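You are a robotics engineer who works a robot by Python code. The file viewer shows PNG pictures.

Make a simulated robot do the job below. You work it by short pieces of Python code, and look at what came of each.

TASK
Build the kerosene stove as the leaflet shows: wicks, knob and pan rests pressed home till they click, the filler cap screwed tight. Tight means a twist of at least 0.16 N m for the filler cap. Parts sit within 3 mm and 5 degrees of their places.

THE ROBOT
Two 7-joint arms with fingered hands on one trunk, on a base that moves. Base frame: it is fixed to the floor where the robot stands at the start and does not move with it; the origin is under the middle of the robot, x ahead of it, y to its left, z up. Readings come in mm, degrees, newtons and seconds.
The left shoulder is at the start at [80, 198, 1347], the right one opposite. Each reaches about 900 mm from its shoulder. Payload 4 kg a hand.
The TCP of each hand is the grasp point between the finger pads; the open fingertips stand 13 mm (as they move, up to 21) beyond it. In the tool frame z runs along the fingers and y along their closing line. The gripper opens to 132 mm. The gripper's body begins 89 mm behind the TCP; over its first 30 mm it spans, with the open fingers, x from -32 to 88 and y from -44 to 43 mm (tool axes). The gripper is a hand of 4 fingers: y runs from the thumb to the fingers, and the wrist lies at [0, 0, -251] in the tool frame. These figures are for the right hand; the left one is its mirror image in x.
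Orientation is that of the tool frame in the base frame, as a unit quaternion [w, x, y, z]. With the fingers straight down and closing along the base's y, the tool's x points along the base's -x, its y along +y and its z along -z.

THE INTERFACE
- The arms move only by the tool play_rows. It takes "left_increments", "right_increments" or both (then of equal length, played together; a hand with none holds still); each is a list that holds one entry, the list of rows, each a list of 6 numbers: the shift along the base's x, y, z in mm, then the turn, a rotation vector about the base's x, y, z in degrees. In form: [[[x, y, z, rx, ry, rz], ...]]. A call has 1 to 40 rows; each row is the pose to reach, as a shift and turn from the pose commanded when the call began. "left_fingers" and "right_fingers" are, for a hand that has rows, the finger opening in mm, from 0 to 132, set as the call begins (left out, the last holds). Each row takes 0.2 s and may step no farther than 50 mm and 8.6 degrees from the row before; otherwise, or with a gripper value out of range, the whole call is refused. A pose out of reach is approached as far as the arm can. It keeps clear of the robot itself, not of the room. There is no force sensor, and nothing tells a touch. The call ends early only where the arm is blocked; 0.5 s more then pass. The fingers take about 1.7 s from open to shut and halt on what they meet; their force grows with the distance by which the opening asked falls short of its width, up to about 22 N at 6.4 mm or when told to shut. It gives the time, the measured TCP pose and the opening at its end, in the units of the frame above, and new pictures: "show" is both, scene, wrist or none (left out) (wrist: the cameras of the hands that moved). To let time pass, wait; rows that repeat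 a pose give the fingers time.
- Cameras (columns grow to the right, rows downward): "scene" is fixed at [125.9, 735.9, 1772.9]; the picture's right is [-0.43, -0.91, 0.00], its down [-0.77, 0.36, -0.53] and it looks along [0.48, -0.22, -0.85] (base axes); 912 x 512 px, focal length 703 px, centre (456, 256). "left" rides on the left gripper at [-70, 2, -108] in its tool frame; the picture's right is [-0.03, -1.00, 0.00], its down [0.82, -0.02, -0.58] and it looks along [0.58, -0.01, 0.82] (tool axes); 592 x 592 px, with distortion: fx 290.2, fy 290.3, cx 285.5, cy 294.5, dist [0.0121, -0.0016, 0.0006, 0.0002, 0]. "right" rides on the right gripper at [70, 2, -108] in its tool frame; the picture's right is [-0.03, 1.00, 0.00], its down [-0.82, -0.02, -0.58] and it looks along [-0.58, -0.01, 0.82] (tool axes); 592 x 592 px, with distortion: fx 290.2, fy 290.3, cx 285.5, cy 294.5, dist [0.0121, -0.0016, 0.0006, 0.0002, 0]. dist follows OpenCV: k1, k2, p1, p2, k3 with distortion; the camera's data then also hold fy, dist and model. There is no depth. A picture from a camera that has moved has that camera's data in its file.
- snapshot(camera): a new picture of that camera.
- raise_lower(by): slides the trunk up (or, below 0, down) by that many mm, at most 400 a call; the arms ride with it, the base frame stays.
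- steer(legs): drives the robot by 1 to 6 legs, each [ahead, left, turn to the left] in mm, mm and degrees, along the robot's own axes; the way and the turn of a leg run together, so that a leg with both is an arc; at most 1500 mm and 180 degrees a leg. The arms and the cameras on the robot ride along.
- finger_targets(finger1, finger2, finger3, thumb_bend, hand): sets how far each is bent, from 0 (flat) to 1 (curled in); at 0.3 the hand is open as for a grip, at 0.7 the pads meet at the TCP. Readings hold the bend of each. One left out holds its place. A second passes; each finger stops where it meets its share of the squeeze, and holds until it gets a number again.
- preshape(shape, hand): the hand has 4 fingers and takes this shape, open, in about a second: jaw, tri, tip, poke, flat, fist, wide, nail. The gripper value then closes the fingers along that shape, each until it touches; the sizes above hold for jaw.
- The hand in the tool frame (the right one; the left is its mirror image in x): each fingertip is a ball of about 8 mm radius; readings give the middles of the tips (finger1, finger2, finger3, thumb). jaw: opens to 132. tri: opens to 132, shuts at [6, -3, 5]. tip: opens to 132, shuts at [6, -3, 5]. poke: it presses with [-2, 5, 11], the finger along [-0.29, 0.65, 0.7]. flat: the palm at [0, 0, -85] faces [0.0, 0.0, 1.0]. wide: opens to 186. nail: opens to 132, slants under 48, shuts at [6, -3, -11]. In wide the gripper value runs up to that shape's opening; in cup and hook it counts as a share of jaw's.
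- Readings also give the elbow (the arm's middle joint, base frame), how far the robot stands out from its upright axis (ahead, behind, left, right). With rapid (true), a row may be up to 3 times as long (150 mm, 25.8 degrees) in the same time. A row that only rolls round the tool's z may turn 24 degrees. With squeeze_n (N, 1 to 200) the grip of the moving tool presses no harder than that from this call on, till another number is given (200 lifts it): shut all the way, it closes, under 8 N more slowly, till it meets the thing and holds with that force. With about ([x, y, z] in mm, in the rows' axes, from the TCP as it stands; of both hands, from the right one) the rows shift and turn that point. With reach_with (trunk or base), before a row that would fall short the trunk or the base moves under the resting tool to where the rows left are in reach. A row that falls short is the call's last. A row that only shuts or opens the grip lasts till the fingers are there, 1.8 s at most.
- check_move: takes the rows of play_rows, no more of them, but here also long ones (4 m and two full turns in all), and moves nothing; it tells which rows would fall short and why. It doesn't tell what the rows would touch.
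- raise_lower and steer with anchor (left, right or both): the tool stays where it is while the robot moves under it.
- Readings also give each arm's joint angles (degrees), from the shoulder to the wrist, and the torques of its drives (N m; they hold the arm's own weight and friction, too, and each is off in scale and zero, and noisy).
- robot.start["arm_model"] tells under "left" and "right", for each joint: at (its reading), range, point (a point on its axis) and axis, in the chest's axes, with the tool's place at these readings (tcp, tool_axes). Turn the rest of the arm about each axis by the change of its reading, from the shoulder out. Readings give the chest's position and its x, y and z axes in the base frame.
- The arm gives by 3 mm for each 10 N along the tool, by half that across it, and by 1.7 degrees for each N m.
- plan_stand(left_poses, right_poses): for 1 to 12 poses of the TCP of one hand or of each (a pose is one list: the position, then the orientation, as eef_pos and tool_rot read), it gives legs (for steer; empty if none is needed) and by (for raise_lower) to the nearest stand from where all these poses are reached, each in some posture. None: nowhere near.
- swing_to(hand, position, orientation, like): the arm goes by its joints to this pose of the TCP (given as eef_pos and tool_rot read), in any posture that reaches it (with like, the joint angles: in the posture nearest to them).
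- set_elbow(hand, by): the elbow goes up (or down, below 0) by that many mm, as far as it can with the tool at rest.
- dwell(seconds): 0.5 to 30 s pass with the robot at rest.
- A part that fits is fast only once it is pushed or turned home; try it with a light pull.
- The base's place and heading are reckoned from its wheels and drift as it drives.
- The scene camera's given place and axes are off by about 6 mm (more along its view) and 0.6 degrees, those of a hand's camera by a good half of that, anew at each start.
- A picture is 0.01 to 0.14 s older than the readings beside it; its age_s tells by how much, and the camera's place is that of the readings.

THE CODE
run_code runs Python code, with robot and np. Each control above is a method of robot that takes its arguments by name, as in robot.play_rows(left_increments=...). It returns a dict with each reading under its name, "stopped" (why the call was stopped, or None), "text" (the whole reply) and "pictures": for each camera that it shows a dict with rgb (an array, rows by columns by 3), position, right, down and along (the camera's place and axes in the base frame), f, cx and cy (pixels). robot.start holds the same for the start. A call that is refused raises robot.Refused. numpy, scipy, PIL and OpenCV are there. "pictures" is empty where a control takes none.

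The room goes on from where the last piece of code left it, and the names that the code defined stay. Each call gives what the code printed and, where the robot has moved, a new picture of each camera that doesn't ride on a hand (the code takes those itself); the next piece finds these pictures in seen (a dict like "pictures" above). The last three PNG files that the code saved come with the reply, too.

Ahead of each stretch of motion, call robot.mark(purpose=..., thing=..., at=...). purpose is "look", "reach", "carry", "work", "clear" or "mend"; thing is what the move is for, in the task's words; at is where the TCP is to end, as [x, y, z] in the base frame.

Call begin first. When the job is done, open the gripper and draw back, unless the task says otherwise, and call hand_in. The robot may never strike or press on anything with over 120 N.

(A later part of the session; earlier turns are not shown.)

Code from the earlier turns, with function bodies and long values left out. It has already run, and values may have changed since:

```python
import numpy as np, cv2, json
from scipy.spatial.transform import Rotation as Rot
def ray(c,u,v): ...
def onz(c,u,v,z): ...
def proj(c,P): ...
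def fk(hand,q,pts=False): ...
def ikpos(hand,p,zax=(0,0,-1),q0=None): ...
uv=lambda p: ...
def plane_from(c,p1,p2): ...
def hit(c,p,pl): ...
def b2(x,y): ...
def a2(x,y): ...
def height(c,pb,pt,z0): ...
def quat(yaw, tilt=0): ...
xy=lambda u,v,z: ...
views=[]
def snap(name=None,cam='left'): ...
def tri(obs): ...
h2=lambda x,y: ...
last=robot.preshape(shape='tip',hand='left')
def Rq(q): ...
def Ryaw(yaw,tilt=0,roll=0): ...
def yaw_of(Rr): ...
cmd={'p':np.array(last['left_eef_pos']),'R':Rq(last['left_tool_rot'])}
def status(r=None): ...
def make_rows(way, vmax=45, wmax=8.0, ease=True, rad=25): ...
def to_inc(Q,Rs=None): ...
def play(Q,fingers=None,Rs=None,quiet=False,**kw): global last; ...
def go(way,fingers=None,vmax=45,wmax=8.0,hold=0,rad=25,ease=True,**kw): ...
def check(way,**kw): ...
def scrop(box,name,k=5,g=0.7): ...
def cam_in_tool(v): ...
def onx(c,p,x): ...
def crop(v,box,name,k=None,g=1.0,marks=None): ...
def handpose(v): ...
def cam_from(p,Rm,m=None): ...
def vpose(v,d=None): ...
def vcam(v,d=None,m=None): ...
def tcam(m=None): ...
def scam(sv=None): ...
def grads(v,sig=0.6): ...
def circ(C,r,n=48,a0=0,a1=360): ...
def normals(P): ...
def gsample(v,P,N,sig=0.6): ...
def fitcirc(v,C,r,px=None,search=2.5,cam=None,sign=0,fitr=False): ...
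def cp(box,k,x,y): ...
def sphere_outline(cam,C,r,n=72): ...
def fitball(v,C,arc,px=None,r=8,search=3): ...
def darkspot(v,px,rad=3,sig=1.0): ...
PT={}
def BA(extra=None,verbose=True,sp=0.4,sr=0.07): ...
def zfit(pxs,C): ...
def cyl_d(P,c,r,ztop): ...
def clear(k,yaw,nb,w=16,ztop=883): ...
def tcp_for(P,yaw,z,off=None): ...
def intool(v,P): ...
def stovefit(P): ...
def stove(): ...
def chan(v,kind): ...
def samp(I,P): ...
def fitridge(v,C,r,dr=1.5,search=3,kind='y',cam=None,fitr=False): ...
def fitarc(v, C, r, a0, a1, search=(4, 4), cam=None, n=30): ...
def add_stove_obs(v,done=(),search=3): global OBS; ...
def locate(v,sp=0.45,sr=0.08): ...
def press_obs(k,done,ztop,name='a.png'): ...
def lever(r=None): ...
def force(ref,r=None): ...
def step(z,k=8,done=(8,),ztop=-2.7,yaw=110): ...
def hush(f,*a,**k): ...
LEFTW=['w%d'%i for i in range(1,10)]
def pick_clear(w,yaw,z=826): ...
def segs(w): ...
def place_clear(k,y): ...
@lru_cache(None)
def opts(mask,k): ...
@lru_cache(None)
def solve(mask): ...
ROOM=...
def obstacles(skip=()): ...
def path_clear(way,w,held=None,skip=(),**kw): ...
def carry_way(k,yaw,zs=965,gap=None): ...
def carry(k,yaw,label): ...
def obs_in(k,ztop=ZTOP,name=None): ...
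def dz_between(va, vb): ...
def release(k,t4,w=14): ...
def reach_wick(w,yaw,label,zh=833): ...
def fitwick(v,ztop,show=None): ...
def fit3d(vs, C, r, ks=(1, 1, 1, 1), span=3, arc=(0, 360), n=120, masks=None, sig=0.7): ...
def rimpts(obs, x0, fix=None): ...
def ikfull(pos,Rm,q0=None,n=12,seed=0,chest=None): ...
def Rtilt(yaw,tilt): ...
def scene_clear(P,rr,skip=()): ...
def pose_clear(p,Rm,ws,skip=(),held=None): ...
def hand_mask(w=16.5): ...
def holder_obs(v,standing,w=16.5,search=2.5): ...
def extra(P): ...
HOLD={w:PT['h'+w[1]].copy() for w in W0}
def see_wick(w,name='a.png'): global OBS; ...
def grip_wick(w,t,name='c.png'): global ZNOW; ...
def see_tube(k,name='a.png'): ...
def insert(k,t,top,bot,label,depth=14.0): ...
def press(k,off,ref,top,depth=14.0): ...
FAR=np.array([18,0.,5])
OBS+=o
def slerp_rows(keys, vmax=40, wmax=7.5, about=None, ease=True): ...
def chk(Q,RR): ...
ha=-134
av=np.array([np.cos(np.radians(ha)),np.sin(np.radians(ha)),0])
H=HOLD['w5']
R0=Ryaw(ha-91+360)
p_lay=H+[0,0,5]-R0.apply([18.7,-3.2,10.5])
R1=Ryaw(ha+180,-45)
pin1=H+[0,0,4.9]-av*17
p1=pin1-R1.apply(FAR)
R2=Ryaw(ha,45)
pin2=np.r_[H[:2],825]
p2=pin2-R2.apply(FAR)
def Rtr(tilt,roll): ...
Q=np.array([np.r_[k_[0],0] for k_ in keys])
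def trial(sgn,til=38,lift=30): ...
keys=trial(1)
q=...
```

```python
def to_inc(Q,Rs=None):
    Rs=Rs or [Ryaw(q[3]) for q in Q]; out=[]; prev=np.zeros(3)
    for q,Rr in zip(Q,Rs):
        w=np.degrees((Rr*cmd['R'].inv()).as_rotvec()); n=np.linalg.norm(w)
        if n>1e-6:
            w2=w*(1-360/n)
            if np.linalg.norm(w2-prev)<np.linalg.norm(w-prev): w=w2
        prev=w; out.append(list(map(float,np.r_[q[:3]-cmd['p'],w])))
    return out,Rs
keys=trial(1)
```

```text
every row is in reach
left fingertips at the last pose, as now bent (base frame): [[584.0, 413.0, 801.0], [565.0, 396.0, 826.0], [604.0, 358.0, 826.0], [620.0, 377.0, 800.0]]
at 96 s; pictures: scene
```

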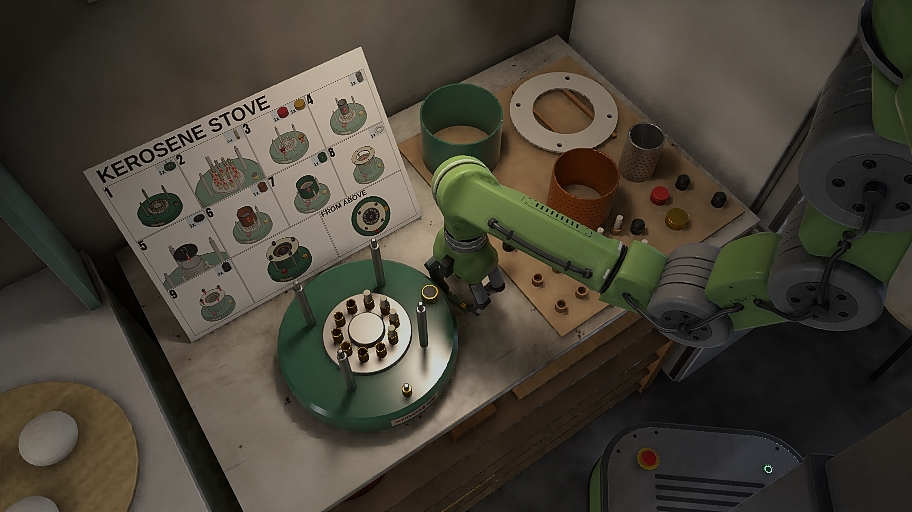

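```python
robot.mark(purpose='mend',thing='the fallen wick: lay it across an empty holder',at=list(map(float,p_lay)))
p0=cmd['p'].copy()
way=[(p0+[3,-15,22],114),(p_lay+[0,0,18],135),(p_lay+[0,0,6],135)]
print(path_clear(way,36,vmax=28,rad=10))
go(way,vmax=28,rad=10,hold=1)
v=snap('L.png'); o,mk=holder_obs(v,LEFTW,36); OBS+=[(a,b,c,d if d<.4 else 1.0) for a,b,c,d in o]; locate(v)
print('holder in tool',intool(v,HOLD['w5']))
crop(v,(170,210,400,400),'a.png',5,.7,[proj(vcam(v),circ(HOLD['w5'],9)),proj(vcam(v),circ(HOLD['w5'],6.3))])
```

```text
[(3.9, 'tank'), (15.5, 'rest0'), (16.6, 'neck'), (30.1, 'orange')]
t 98.1 stop None tcp [599.8, 365.5, 823.5] err [-0.39 -0.37  1.44] yaw 135.1 zax [ 0.12 -0.3 ] w 34.2 bend [0.6, 0.59, 0.59, 0.6]
   tips [[-17.7, 24.3, 5.6], [18.5, 25.9, 4.6], [18.8, -25.9, 4.7], [-17.5, -25.2, 5.5]] j [50.2, -23.5, 30.3, 97.8, 132.0, 132.0, 157.3] tq [1.12, 5.52, 11.62, 6.63, -0.04, 0.08, 0.08] chest z 1350.2
locate [0.42 0.31 0.25 0.05 0.01 0.16] [('h2', [0.0, 0.5]), ('h5', [0.4, 0.8]), ('h7', [-0.4, -0.4]), ('h8', [-0.2, -0.7])] pose-cmd [ 0.56 -0.57  1.63]
holder in tool [19.6  -3.05 23.07]
at 98 s; pictures: scene, L.png, a.png
```

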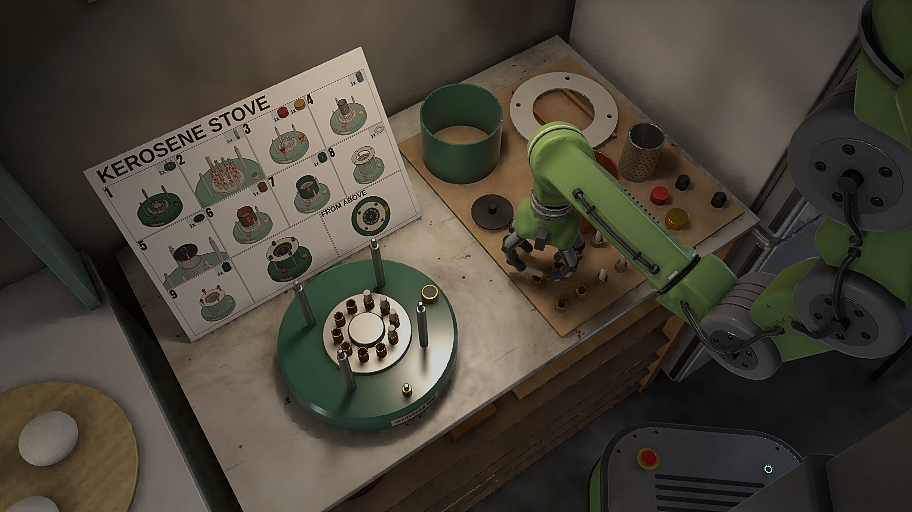

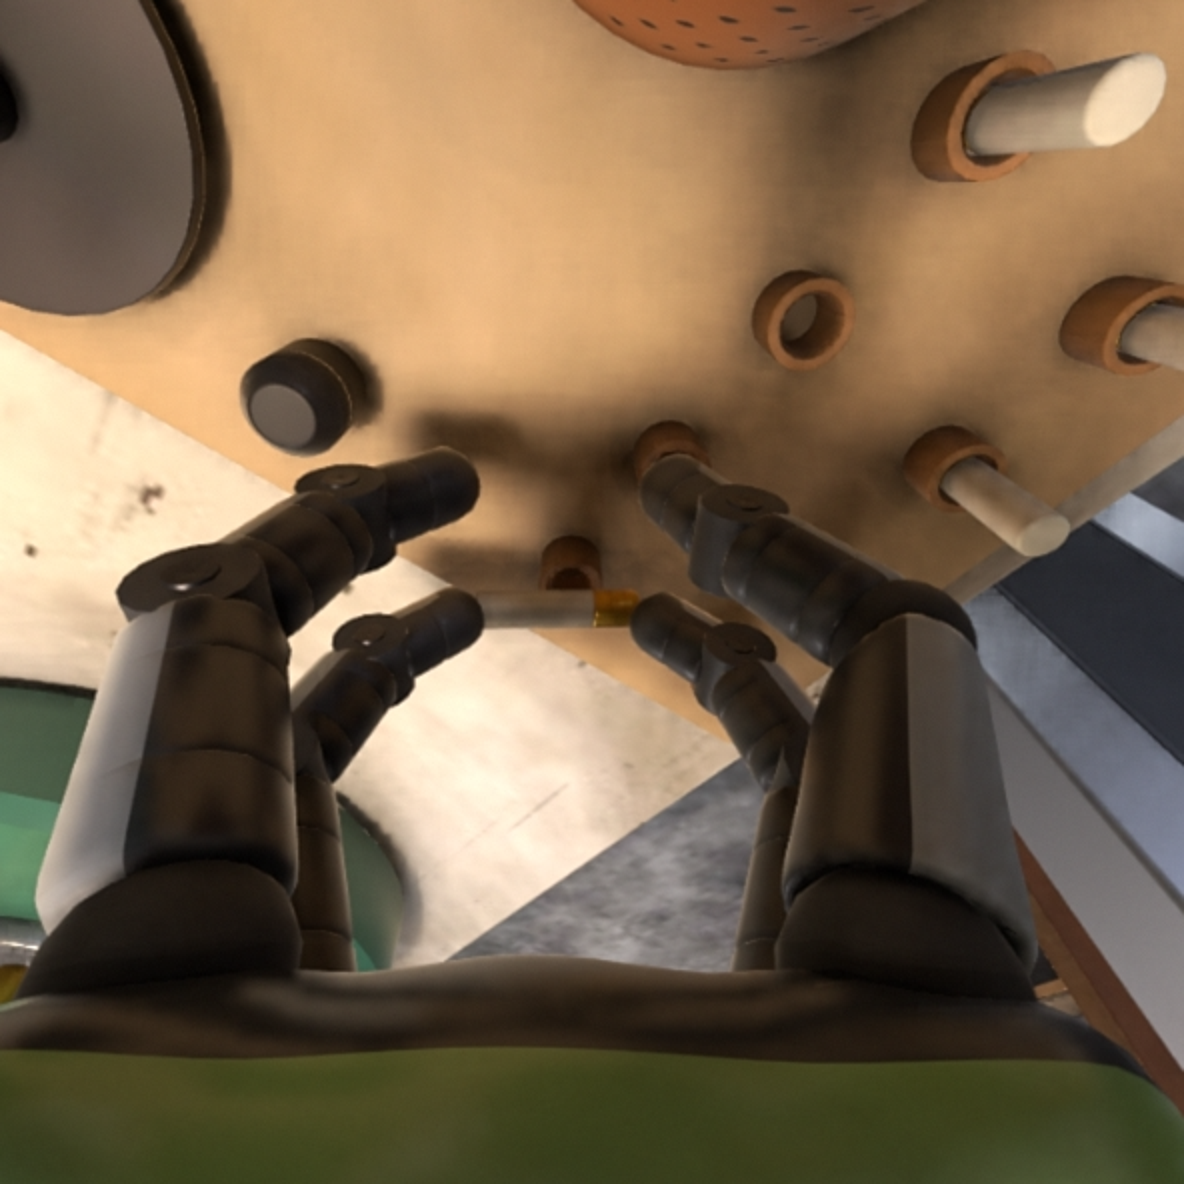

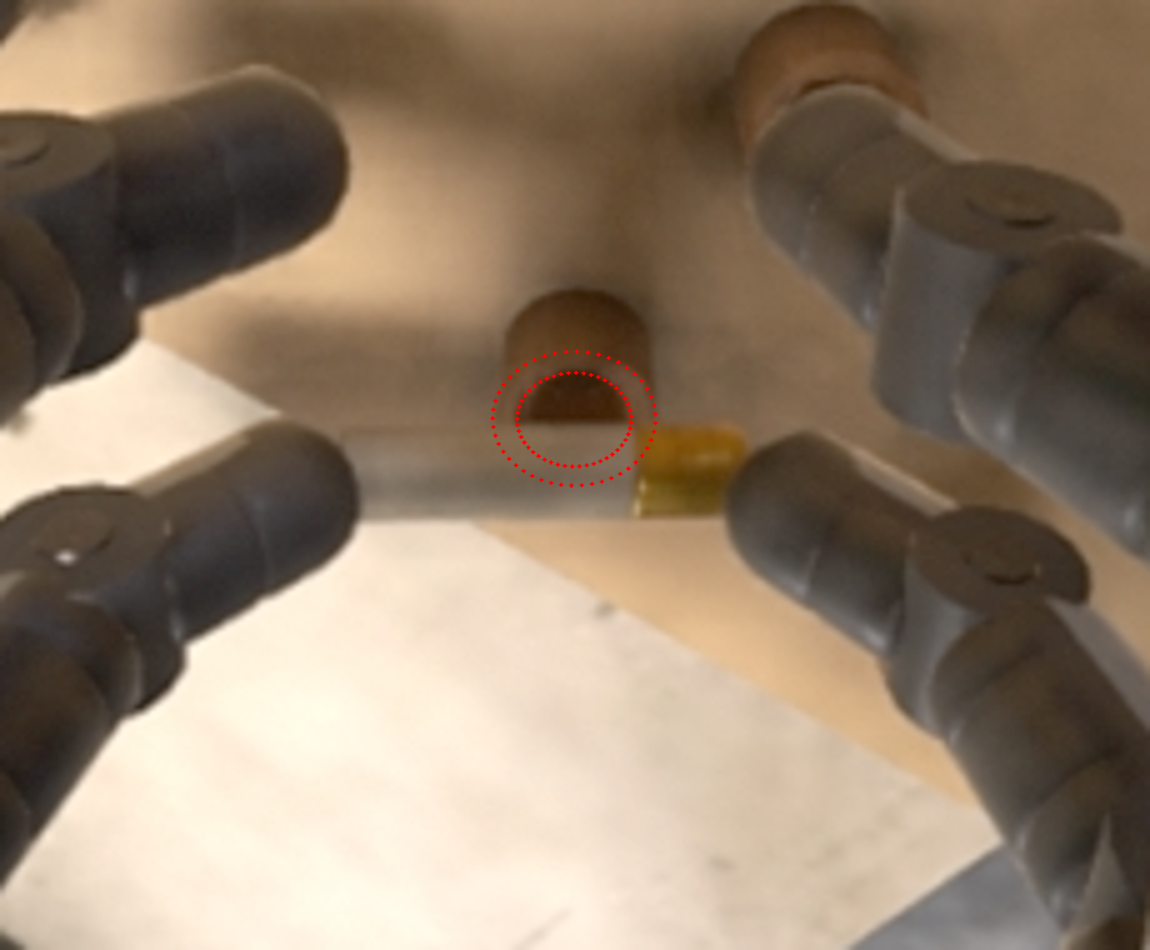

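```python
d=Ryaw(135).apply([1.1,0.2,6.5])
play(np.array([np.r_[cmd['p']+d*[1,1,f],135] for f in (.45,.8,1,1)]))
v=snap(); crop(v,(170,210,400,400),'a.png',5,.7)
play(np.array([np.r_[cmd['p'],135]]*2),fingers=52)
v=snap(); o,mk=holder_obs(v,LEFTW,52); OBS+=[(a,b,c,d_ if d_<.4 else 1.0) for a,b,c,d_ in o]; locate(v); print('holder in tool',intool(v,HOLD['w5']))
crop(v,(170,210,400,400),'b.png',5,.7,[proj(vcam(v),circ(HOLD['w5'],9))])
```

```text
t 99.2 stop None tcp [599.0, 366.6, 817.5] err [-0.55 -0.19  1.94] yaw 135.1 zax [-0.03 -0.36] w 34.1 bend [0.6, 0.59, 0.59, 0.6]
   tips [[-17.7, 24.3, 5.6], [18.5, 25.9, 4.6], [18.8, -25.9, 4.7], [-17.5, -25.2, 5.5]] j [50.6, -23.1, 29.2, 97.5, 133.1, 130.4, 158.0] tq [0.59, 5.88, 10.37, 5.95, -0.11, 0.1, 0.14] chest z 1349.1
t 100.7 stop None tcp [598.3, 367.3, 816.9] err [-1.25  0.51  1.34] yaw 135.1 zax [ 0.12 -0.3 ] w 51.0 bend [0.54, 0.56, 0.56, 0.54]
   tips [[-17.3, 34.0, 5.2], [17.8, 32.2, 5.1], [17.9, -32.5, 5.0], [-18.2, -34.2, 5.3]] j [50.6, -23.1, 29.1, 97.5, 133.3, 130.1, 158.1] tq [0.85, 5.72, 11.36, 6.76, -0.11, 0.08, 0.13] chest z 1349.1
locate [ 0.63 -0.17 -0.08  0.   -0.    0.03] [('h6', [0.1, -0.2]), ('h7', [-0.0, 0.0]), ('h8', [-0.1, -0.7])] pose-cmd [0.14 0.41 1.36]
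holder in tool [17.5  -3.7  16.29]
at 101 s; pictures: scene, a.png, b.png
```

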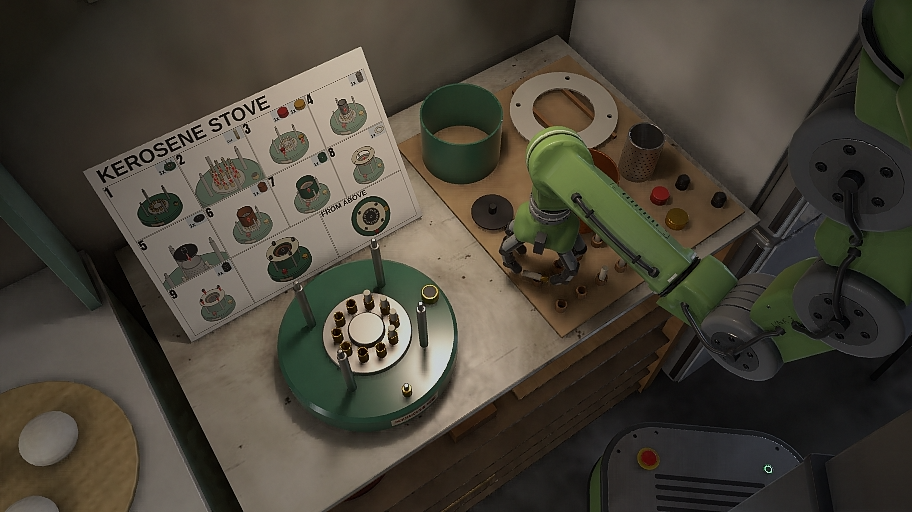

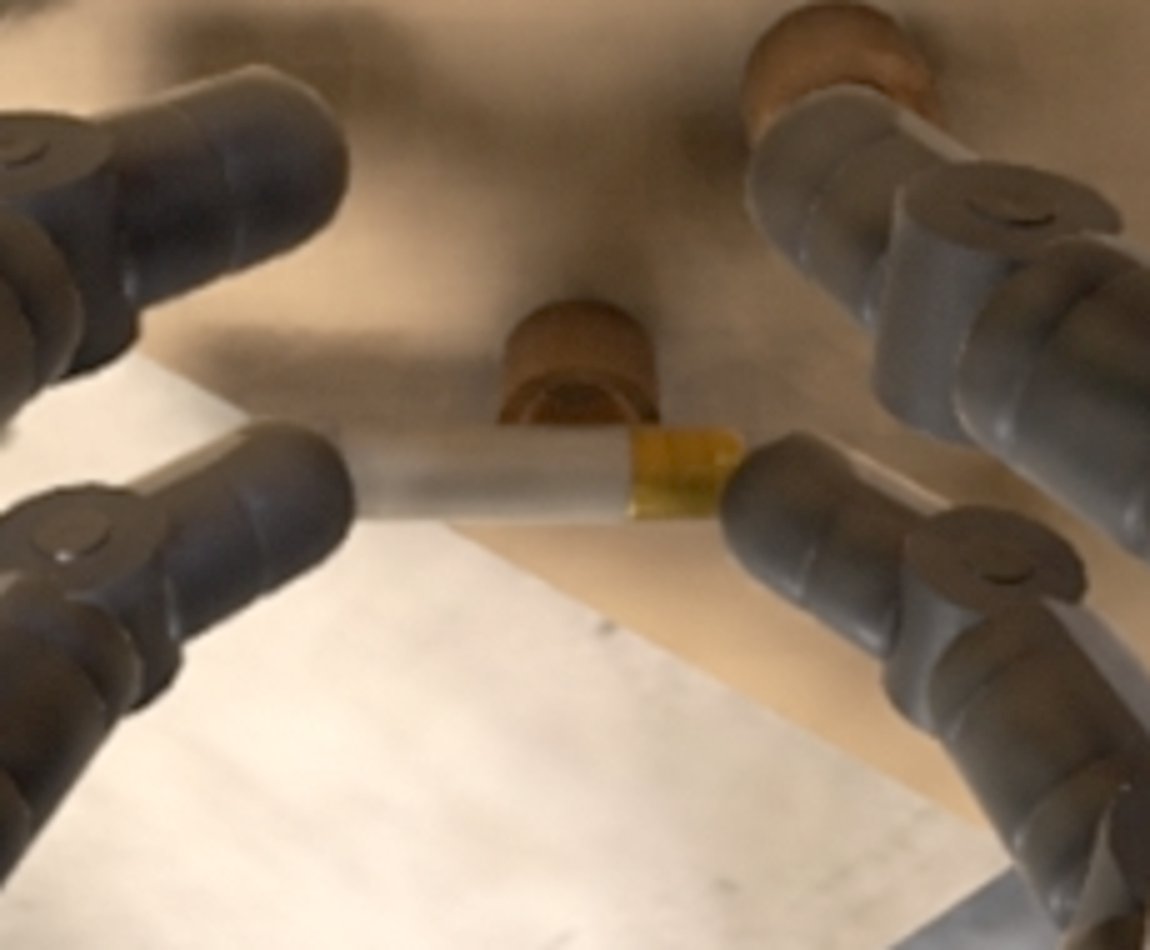

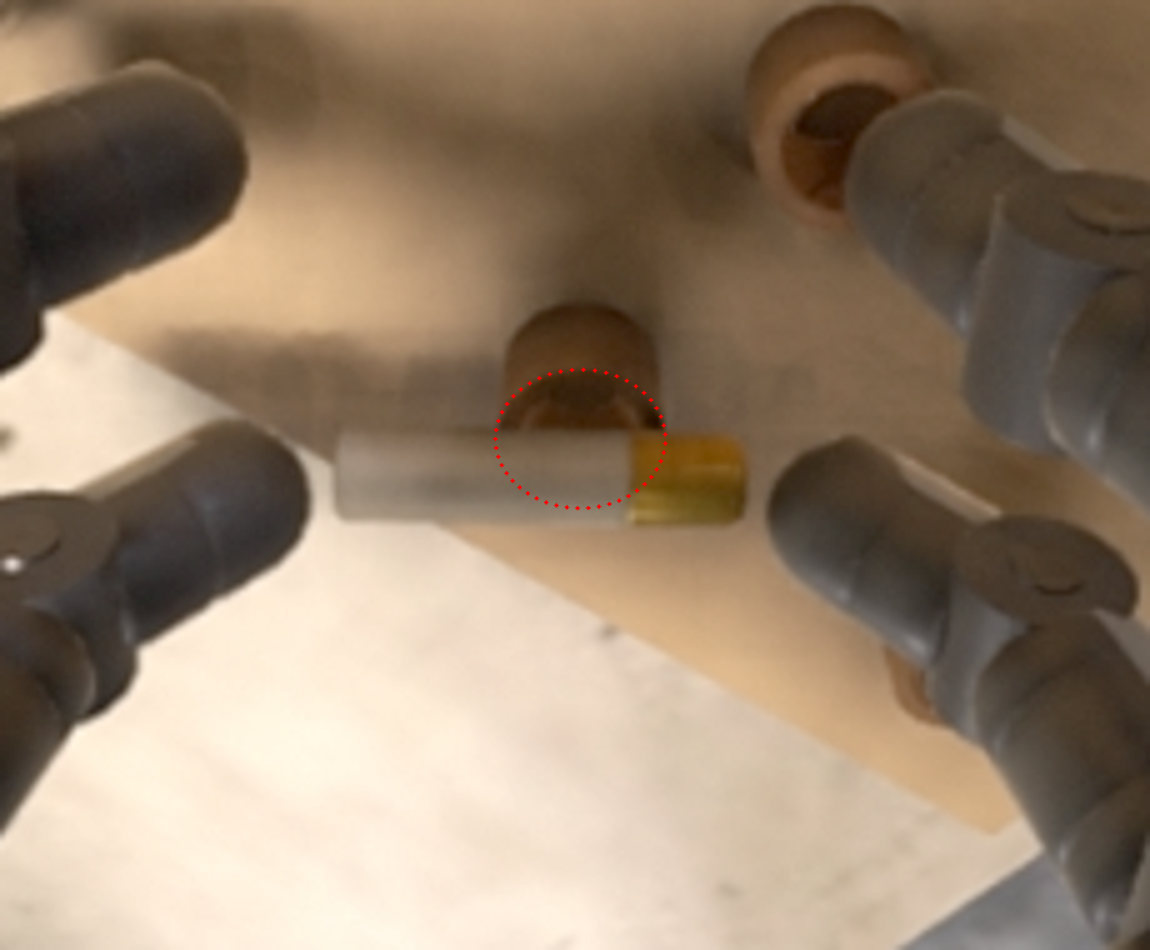

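```python
cam=vcam(v); Bx=(170,210); zA=HOLD['w5'][2]+4.8
Ww=onz(cam,*cp(Bx,5,335,476),zA); Wf=onz(cam,*cp(Bx,5,745,480),zA); av=(Wf-Ww)/np.linalg.norm(Wf-Ww); ha=np.degrees(np.arctan2(av[1],av[0])); print(Ww,Wf,np.linalg.norm(Wf-Ww),ha)
R1=Ryaw(ha+180,-45); pin1=Ww+av*7; p1=pin1-R1.apply(FAR)
def rows_clear(Q,RR,ws,skip=(),held=None):
    d={}
    P0=[cmd['p']]+[q[:3] for q in Q]; R0_=[cmd['R']]+list(RR)
    for i in range(len(Q)):
        for t in (.33,.66,1):
            Rr=Rot.from_rotvec((R0_[i+1]*R0_[i].inv()).as_rotvec()*t)*R0_[i]
            for x,k in pose_clear(P0[i]+(P0[i+1]-P0[i])*t,Rr,ws,skip,held): d[k]=min(d.get(k,99),x)
    return sorted((x,k) for k,x in d.items())[:5]
ROOM['lying1']=(Ww+av*5,5,zA+5); ROOM['lying2']=(Ww+av*21,5,zA+5); ROOM['lying3']=(Ww+av*37,5,zA+5)
f0=cmd['p']+cmd['R'].apply(FAR)
keys=[(f0+[0,0,22],Ryaw(135)),((f0+pin1)/2+[0,0,26],Ryaw(95,-16)),(pin1+[0,0,22],Ryaw(ha+180+10,-37)),(pin1+[0,0,12],R1)]
Q,RR=slerp_rows(keys,about=FAR,vmax=30); print(len(Q),rows_clear(Q,RR,52)); chk(Q,RR)
```

```text
[601.26 396.09 805.36] [571.85 365.4  805.36] 42.508829072759085 -133.78784477783984
16 [(5.2, 'lying1'), (6.9, 'lying3'), (7.2, 'hw6'), (9.5, 'rest0'), (18.4, 'hw5')]
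every row is in reach
left fingertips at the last pose, as now bent (base frame): [[603.0, 349.0, 844.0], [619.0, 369.0, 818.0], [573.0, 413.0, 819.0], [554.0, 396.0, 844.0]]
at 101 s; pictures: scene
```

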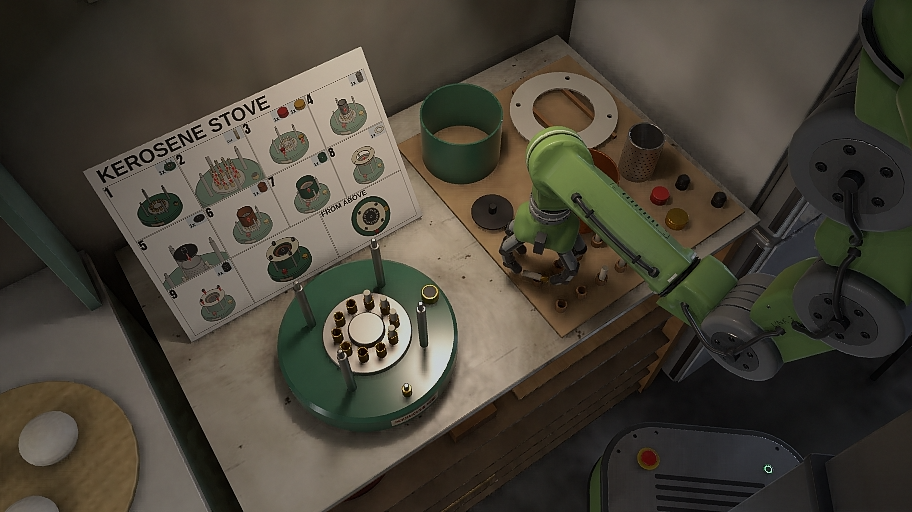

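```python
robot.mark(purpose='mend',thing='the fallen wick: pinch it at a slant',at=list(map(float,p1)))
Q=np.vstack([np.r_[cmd['p']+[0,0,8],135],Q,Q[-1]]); RR=[Ryaw(135)]+RR+[RR[-1]]
play(Q,Rs=RR)
v=snap('L.png'); o,mk=holder_obs(v,LEFTW,52); OBS+=[(a,b,c,d_ if d_<.4 else 1.0) for a,b,c,d_ in o]; locate(v)
print(intool(v,Ww),intool(v,Wf),intool(v,pin1),np.degrees((vpose(v)[1]*R1.inv()).as_rotvec()))
crop(v,(190,190,370,370),'a.png',6,.7,[proj(vcam(v),circ(HOLD['w5'],9)),(proj(vcam(v),[Ww,Wf,Ww+av*30]),(0,0,255))])
```

```text
t 104.8 stop None tcp [588.0, 383.8, 835.8] err [-2.06 -0.6   2.17] yaw 46.4 zax [-28.16 -29.2 ] w 52.0 bend [0.54, 0.54, 0.54, 0.54]
   tips [[-17.3, 34.0, 5.2], [17.9, 34.0, 4.3], [18.1, -34.3, 5.0], [-18.2, -34.2, 5.3]] j [62.7, 4.2, 55.4, 14.4, 118.4, 162.3, 32.6] tq [1.2, 15.12, 15.01, 5.93, 0.07, 0.34, 0.17] chest z 1353.0
locate [ 1.02  1.87 -0.3  -0.   -0.03  0.08] [('h0', [-0.2, 0.0]), ('h1', [-0.1, 0.1]), ('h5', [0.7, 0.1]), ('h7', [-0.0, 0.2]), ('h8', [-0.3, -0.4]), ('h9', [-0.9, -0.3])] pose-cmd [-0.06  1.4   1.55]
[31.85  1.08 10.31] [ 1.8   1.06 40.37] [26.9   1.08 15.26] [0.07 0.1  0.02]
at 105 s; pictures: scene, L.png, a.png
```

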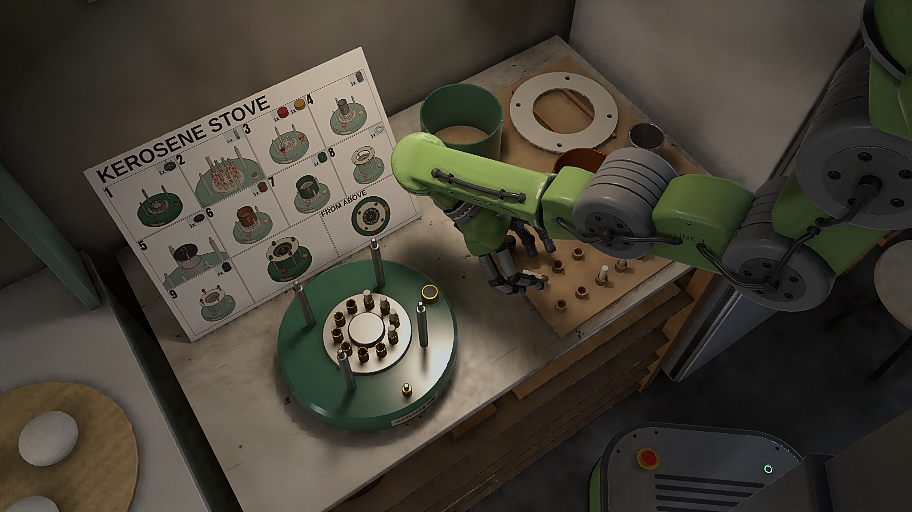

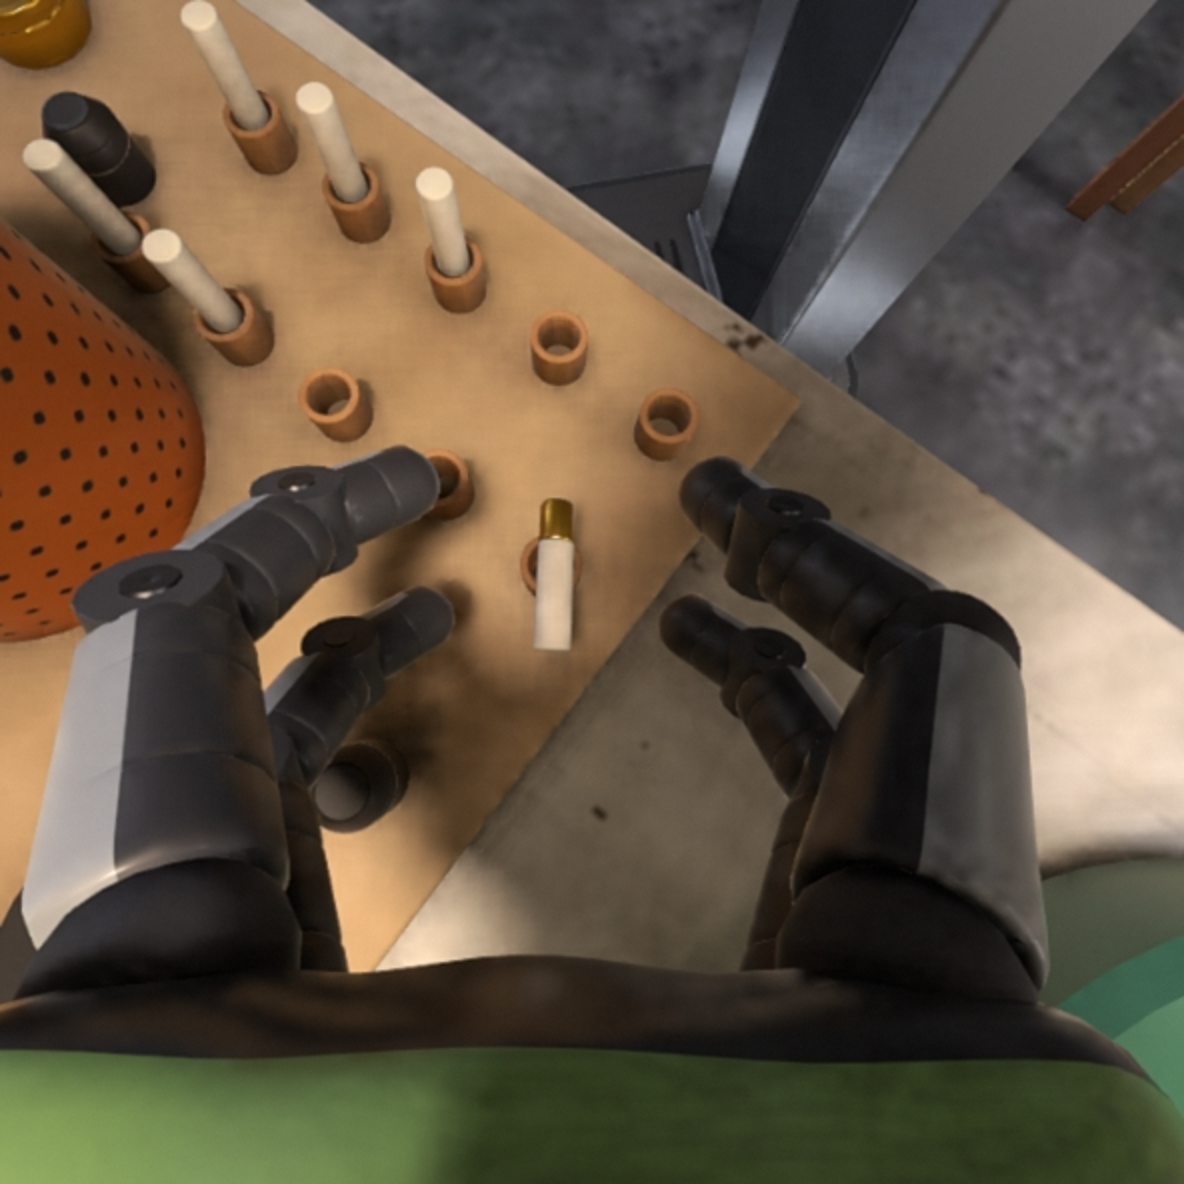

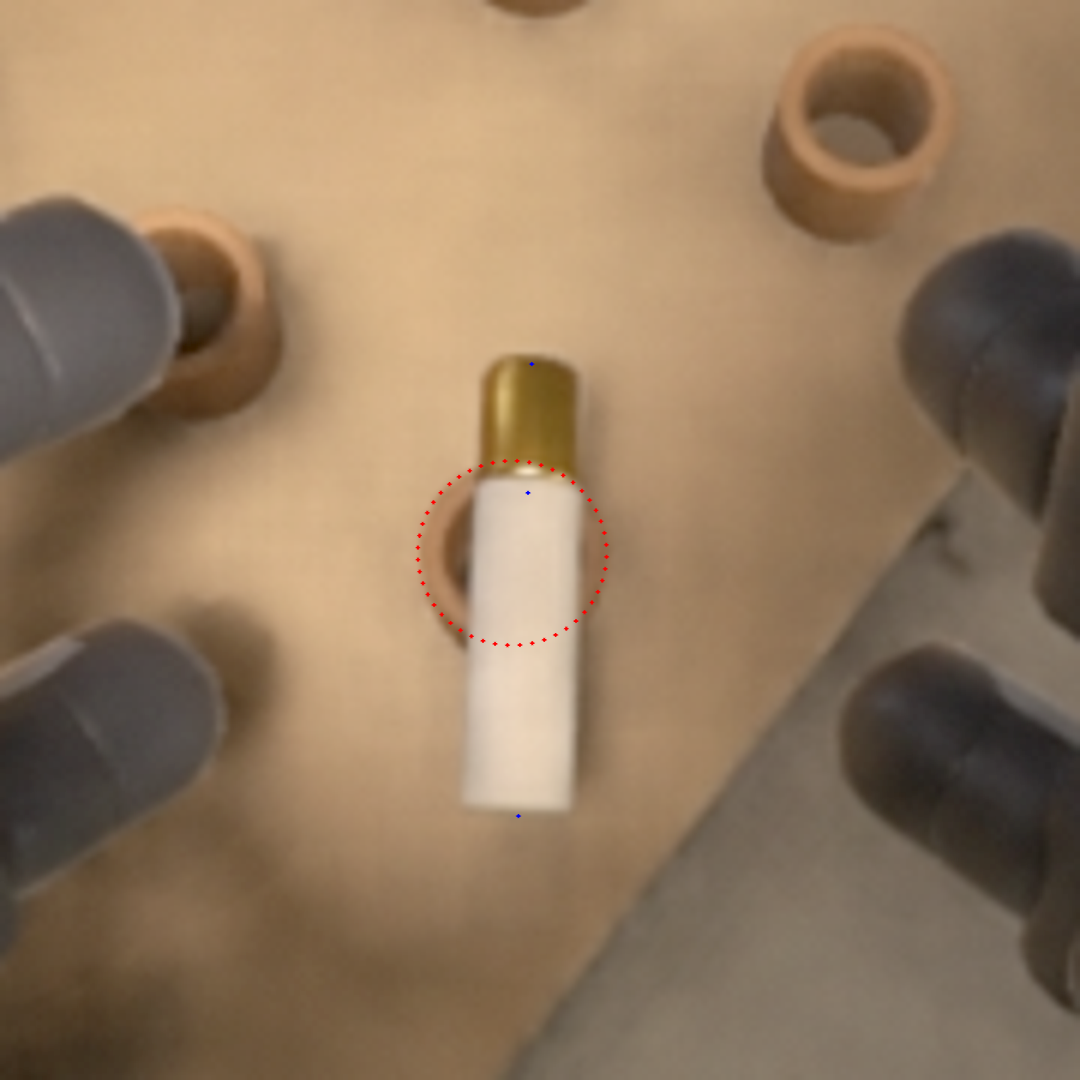

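```python
def board_locate(v,w,sp=0.8):
    global OBS
    vid=v['id']; OBS=[o for o in OBS if o[0]!=vid]; o,mk=holder_obs(v,LEFTW,w,search=3); OBS+=[(a,b,c,d_ if d_<.4 else 1.2) for a,b,c,d_ in o if b!='h5']
    for n in LEFTW:
        px=proj(vcam(v),PT[n])[0]
        if 15<px[0]<575 and 15<px[1]<215 and (PT[n]-vcam(v)['position'])@vcam(v)['along']>40:
            c,rr,P,scv=fitcirc(v,PT[n],4.75,search=3.5)
            if scv>11: OBS.append((vid,n,c,.4))
    locate(v,sp=sp)
board_locate(v,52); pin1=pin1+av*0.6; t=intool(v,pin1); print(t)
d=R1.apply(t-[18,0.2,5]); print(d)
Q=np.array([np.r_[cmd['p']+d*[1,1,f],cmd['yaw']] for f in (.3,.65,.9,1,1)]); play(Q,Rs=[R1]*5,fingers=20)
v=snap(); board_locate(v,20); print('pinch point in tool',intool(v,pin1))
crop(v,(190,190,370,370),'a.png',6,.7,[(proj(vcam(v),[Ww,Wf,pin1]),(0,0,255))])
```

```text
locate [ 1.22  1.96  0.03 -0.05 -0.05  0.03] [('h0', [-0.2, -0.1]), ('h1', [-0.0, 0.1]), ('h7', [0.4, 0.3]), ('h8', [0.3, 0.0]), ('h9', [-0.2, 0.3]), ('w2', [0.1, -0.1]), ('w3', [0.1, 0.2]), ('w8', [0.4, -0.5]), ('w9', [-1.5, -0.0])] pose-cmd [0.15 1.49 1.89]
[26.57  0.96 16.05]
[ -0.67  -1.79 -13.88]
t 106.2 stop None tcp [589.4, 382.9, 821.6] err [0.01 0.29 1.85] yaw 46.5 zax [-28.12 -29.22] w 17.4 bend [0.66, 0.66, 0.66, 0.65]
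   tips [[-17.8, 15.1, 5.5], [18.0, 15.1, 4.8], [18.2, -15.5, 5.4], [-17.9, -17.2, 4.6]] j [62.6, 5.8, 49.4, 18.4, 120.3, 160.3, 34.6] tq [1.19, 15.22, 15.01, 5.33, 0.04, 0.41, 0.12] chest z 1353.0
locate [ 0.55  0.82 -1.11  0.   -0.04 -0.02] [('h0', [-0.1, -0.0]), ('h1', [-0.1, 0.1]), ('h7', [0.1, 0.4]), ('h8', [-0.1, -0.1]), ('w2', [0.1, -0.2]), ('w3', [0.0, 0.2]), ('w8', [-0.0, -0.6])] pose-cmd [1.   1.53 1.02]
pinch point in tool [16.94 -0.36  4.85]
at 106 s; pictures: scene, a.png
```

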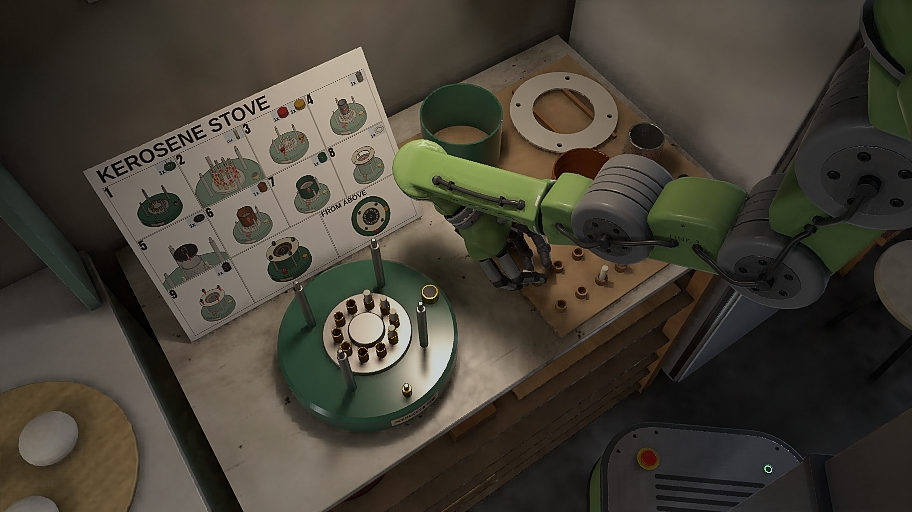

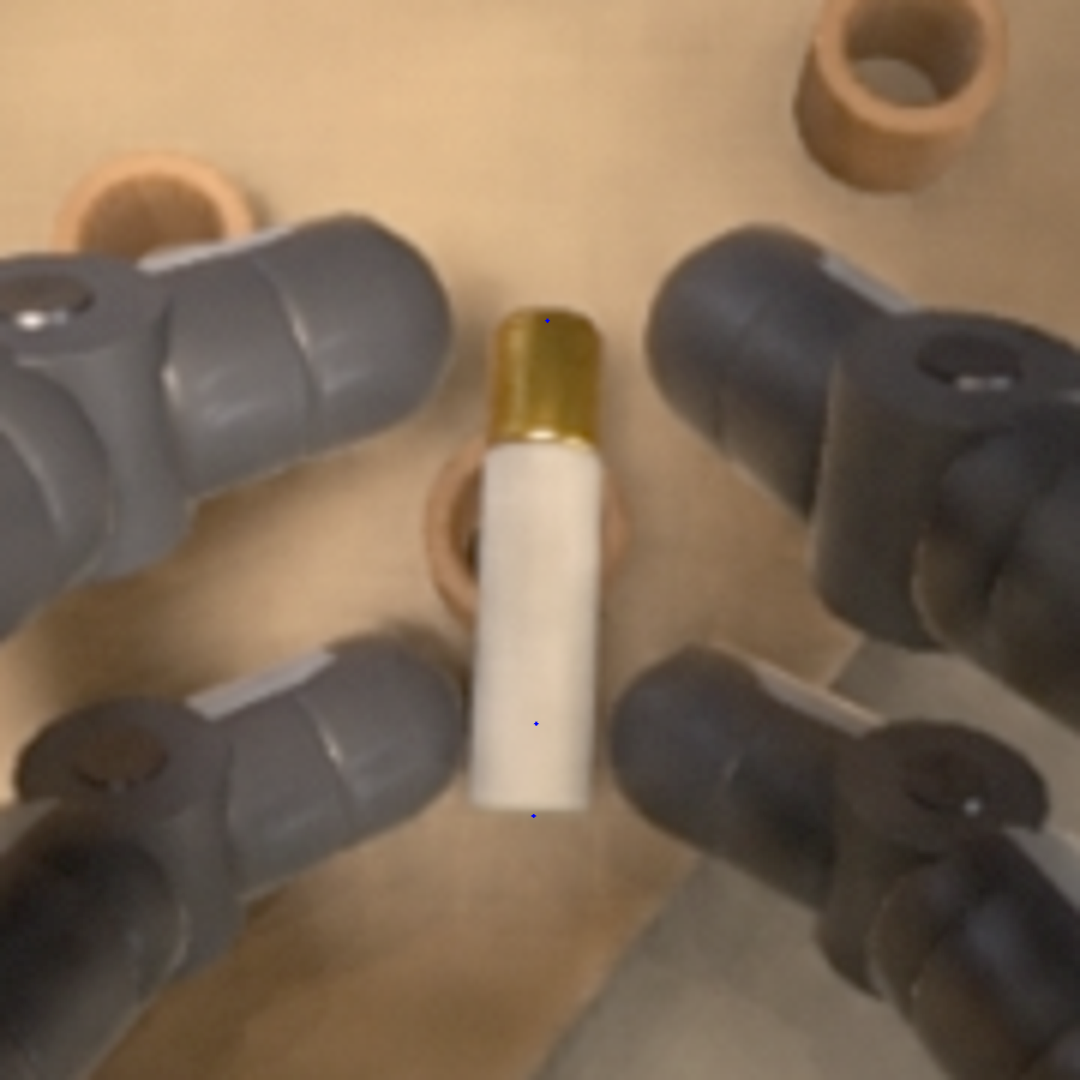

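```python
d=R1.apply([-0.6,-0.3,-0.6])
play(np.array([np.r_[cmd['p']+d,cmd['yaw']]]),Rs=[R1],quiet=True)
last=robot.finger_targets(finger2=0.72,finger3=0.72,hand='left'); status()
v=snap(); crop(v,(190,190,370,370),'a.png',6,.7)
play(np.array([np.r_[cmd['p']+[0,0,z],cmd['yaw']] for z in (4,10,10)]),Rs=[R1]*3)
v=snap(); crop(v,(190,190,370,370),'b.png',6,.7)
```

```text
t 108.0 stop None tcp [589.9, 382.5, 821.8] err [ 0.73 -0.32  1.2 ] yaw 46.3 zax [-28.03 -29.27] w 20.8 bend [0.64, 0.68, 0.68, 0.64]
   tips [[-17.7, 18.0, 4.5], [18.3, 12.2, 5.7], [18.1, -11.5, 5.3], [-17.8, -17.7, 5.8]] j [62.5, 5.5, 50.0, 18.1, 120.1, 160.6, 34.4] tq [0.87, 15.66, 15.1, 5.43, 0.07, 0.44, 0.12] chest z 1353.0
t 109.0 stop None tcp [589.0, 383.0, 830.8] err [-0.17  0.18  0.2 ] yaw 46.3 zax [-28.08 -29.14] w 20.8 bend [0.64, 0.68, 0.69, 0.64]
   tips [[-17.7, 18.0, 4.5], [18.3, 12.2, 5.7], [18.2, -9.8, 4.7], [-17.8, -17.7, 5.8]] j [62.6, 4.1, 54.3, 15.7, 118.7, 162.1, 33.0] tq [1.09, 15.42, 15.14, 5.23, 0.06, 0.43, 0.07] chest z 1352.9
at 109 s; pictures: scene, a.png, b.png
```

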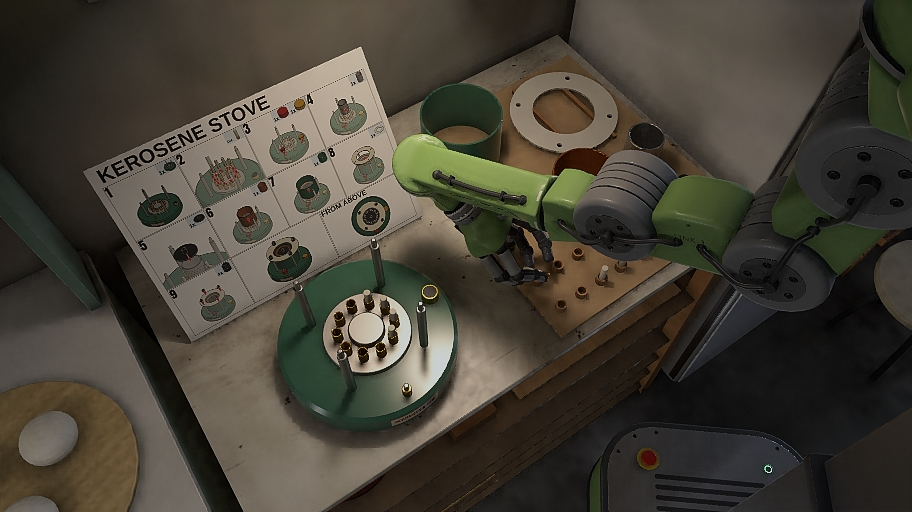

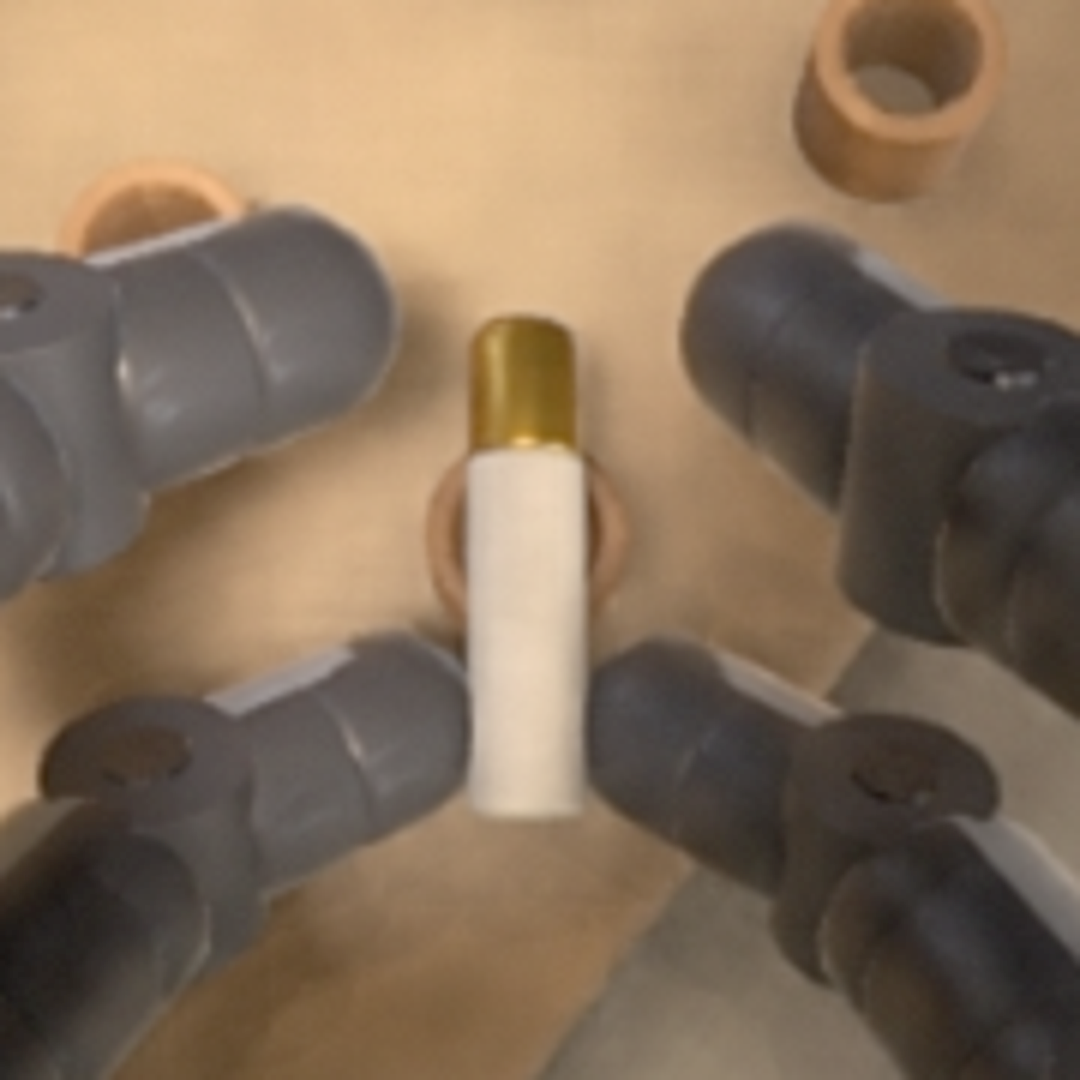

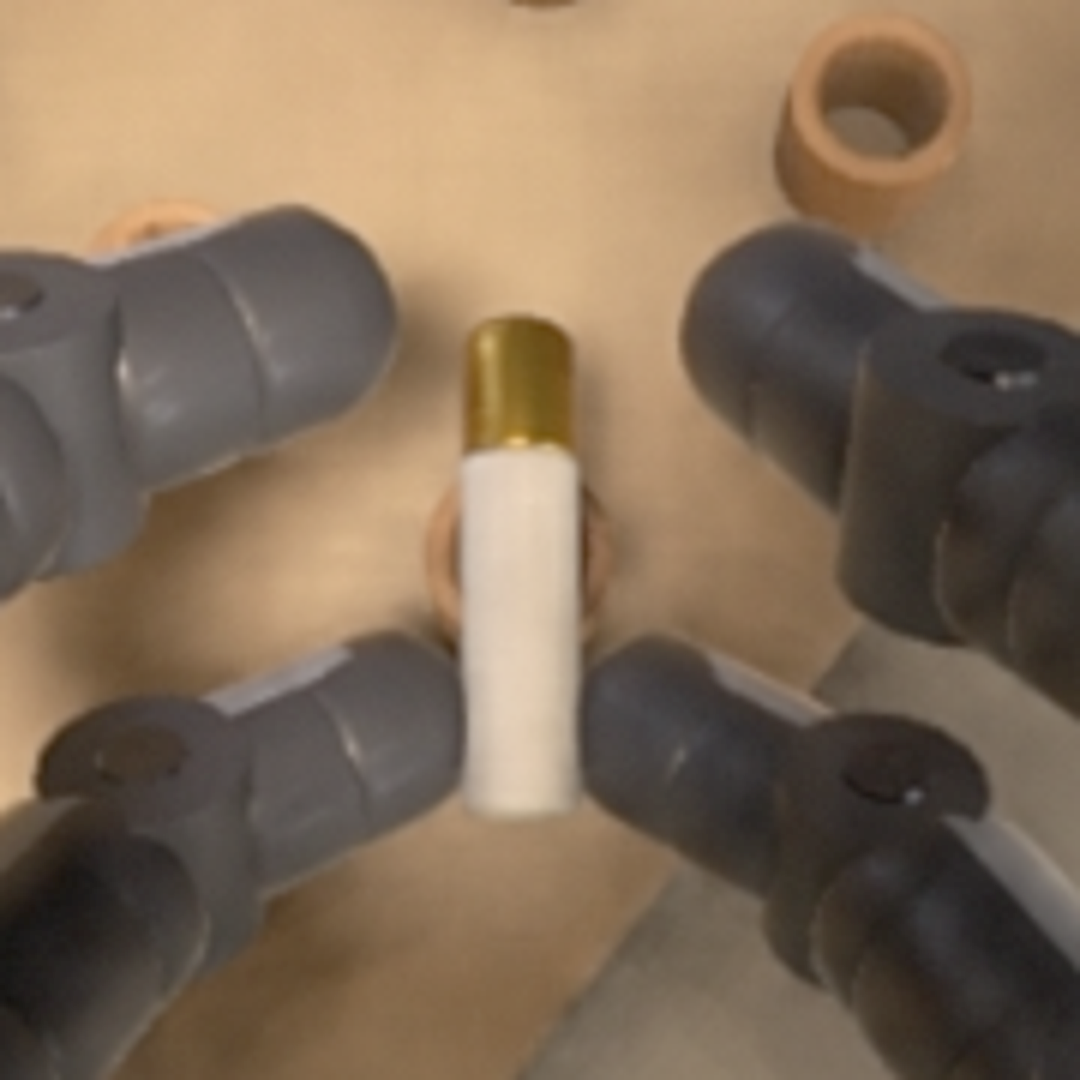

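```python
crop(views[-1],(250,285,310,340),'a.png',18,.6); crop(views[-2],(250,285,310,340),'b.png',18,.6); crop(views[-3],(250,285,310,340),'c.png',18,.6)
for vv in views[-3:]:
    a=vv['rgb'].astype(float).mean(2)
    out=[]
    for row in (275,290,300,305,310,315,320):
        g=np.gradient(a[row-1:row+2,255:300].mean(0)); i=g[:22].argmax(); j=22+g[22:].argmin()
        sub=lambda g,i:i+.5*(g[i-1]-g[i+1])/(g[i-1]-2*g[i]+g[i+1])
        out.append((round(255+sub(g,i),1),round(sub(g,j)-sub(g,i),2)))
    print([(float(a_),float(b_)) for a_,b_ in out])
```

```text
[(269.9, 19.17), (269.6, 19.18), (268.9, 19.5), (268.5, 19.83), (268.4, 19.89), (268.2, 19.62), (268.2, 19.16)]
[(267.6, 19.27), (267.6, 19.27), (267.9, 19.07), (268.0, 18.86), (268.3, 18.29), (268.1, 18.56), (267.5, 19.23)]
[(267.0, 18.76), (267.0, 18.8), (266.8, 19.06), (267.2, 18.55), (267.5, 17.83), (267.3, 18.38), (266.7, 19.18)]
at 109 s; pictures: a.png, b.png, c.png
```

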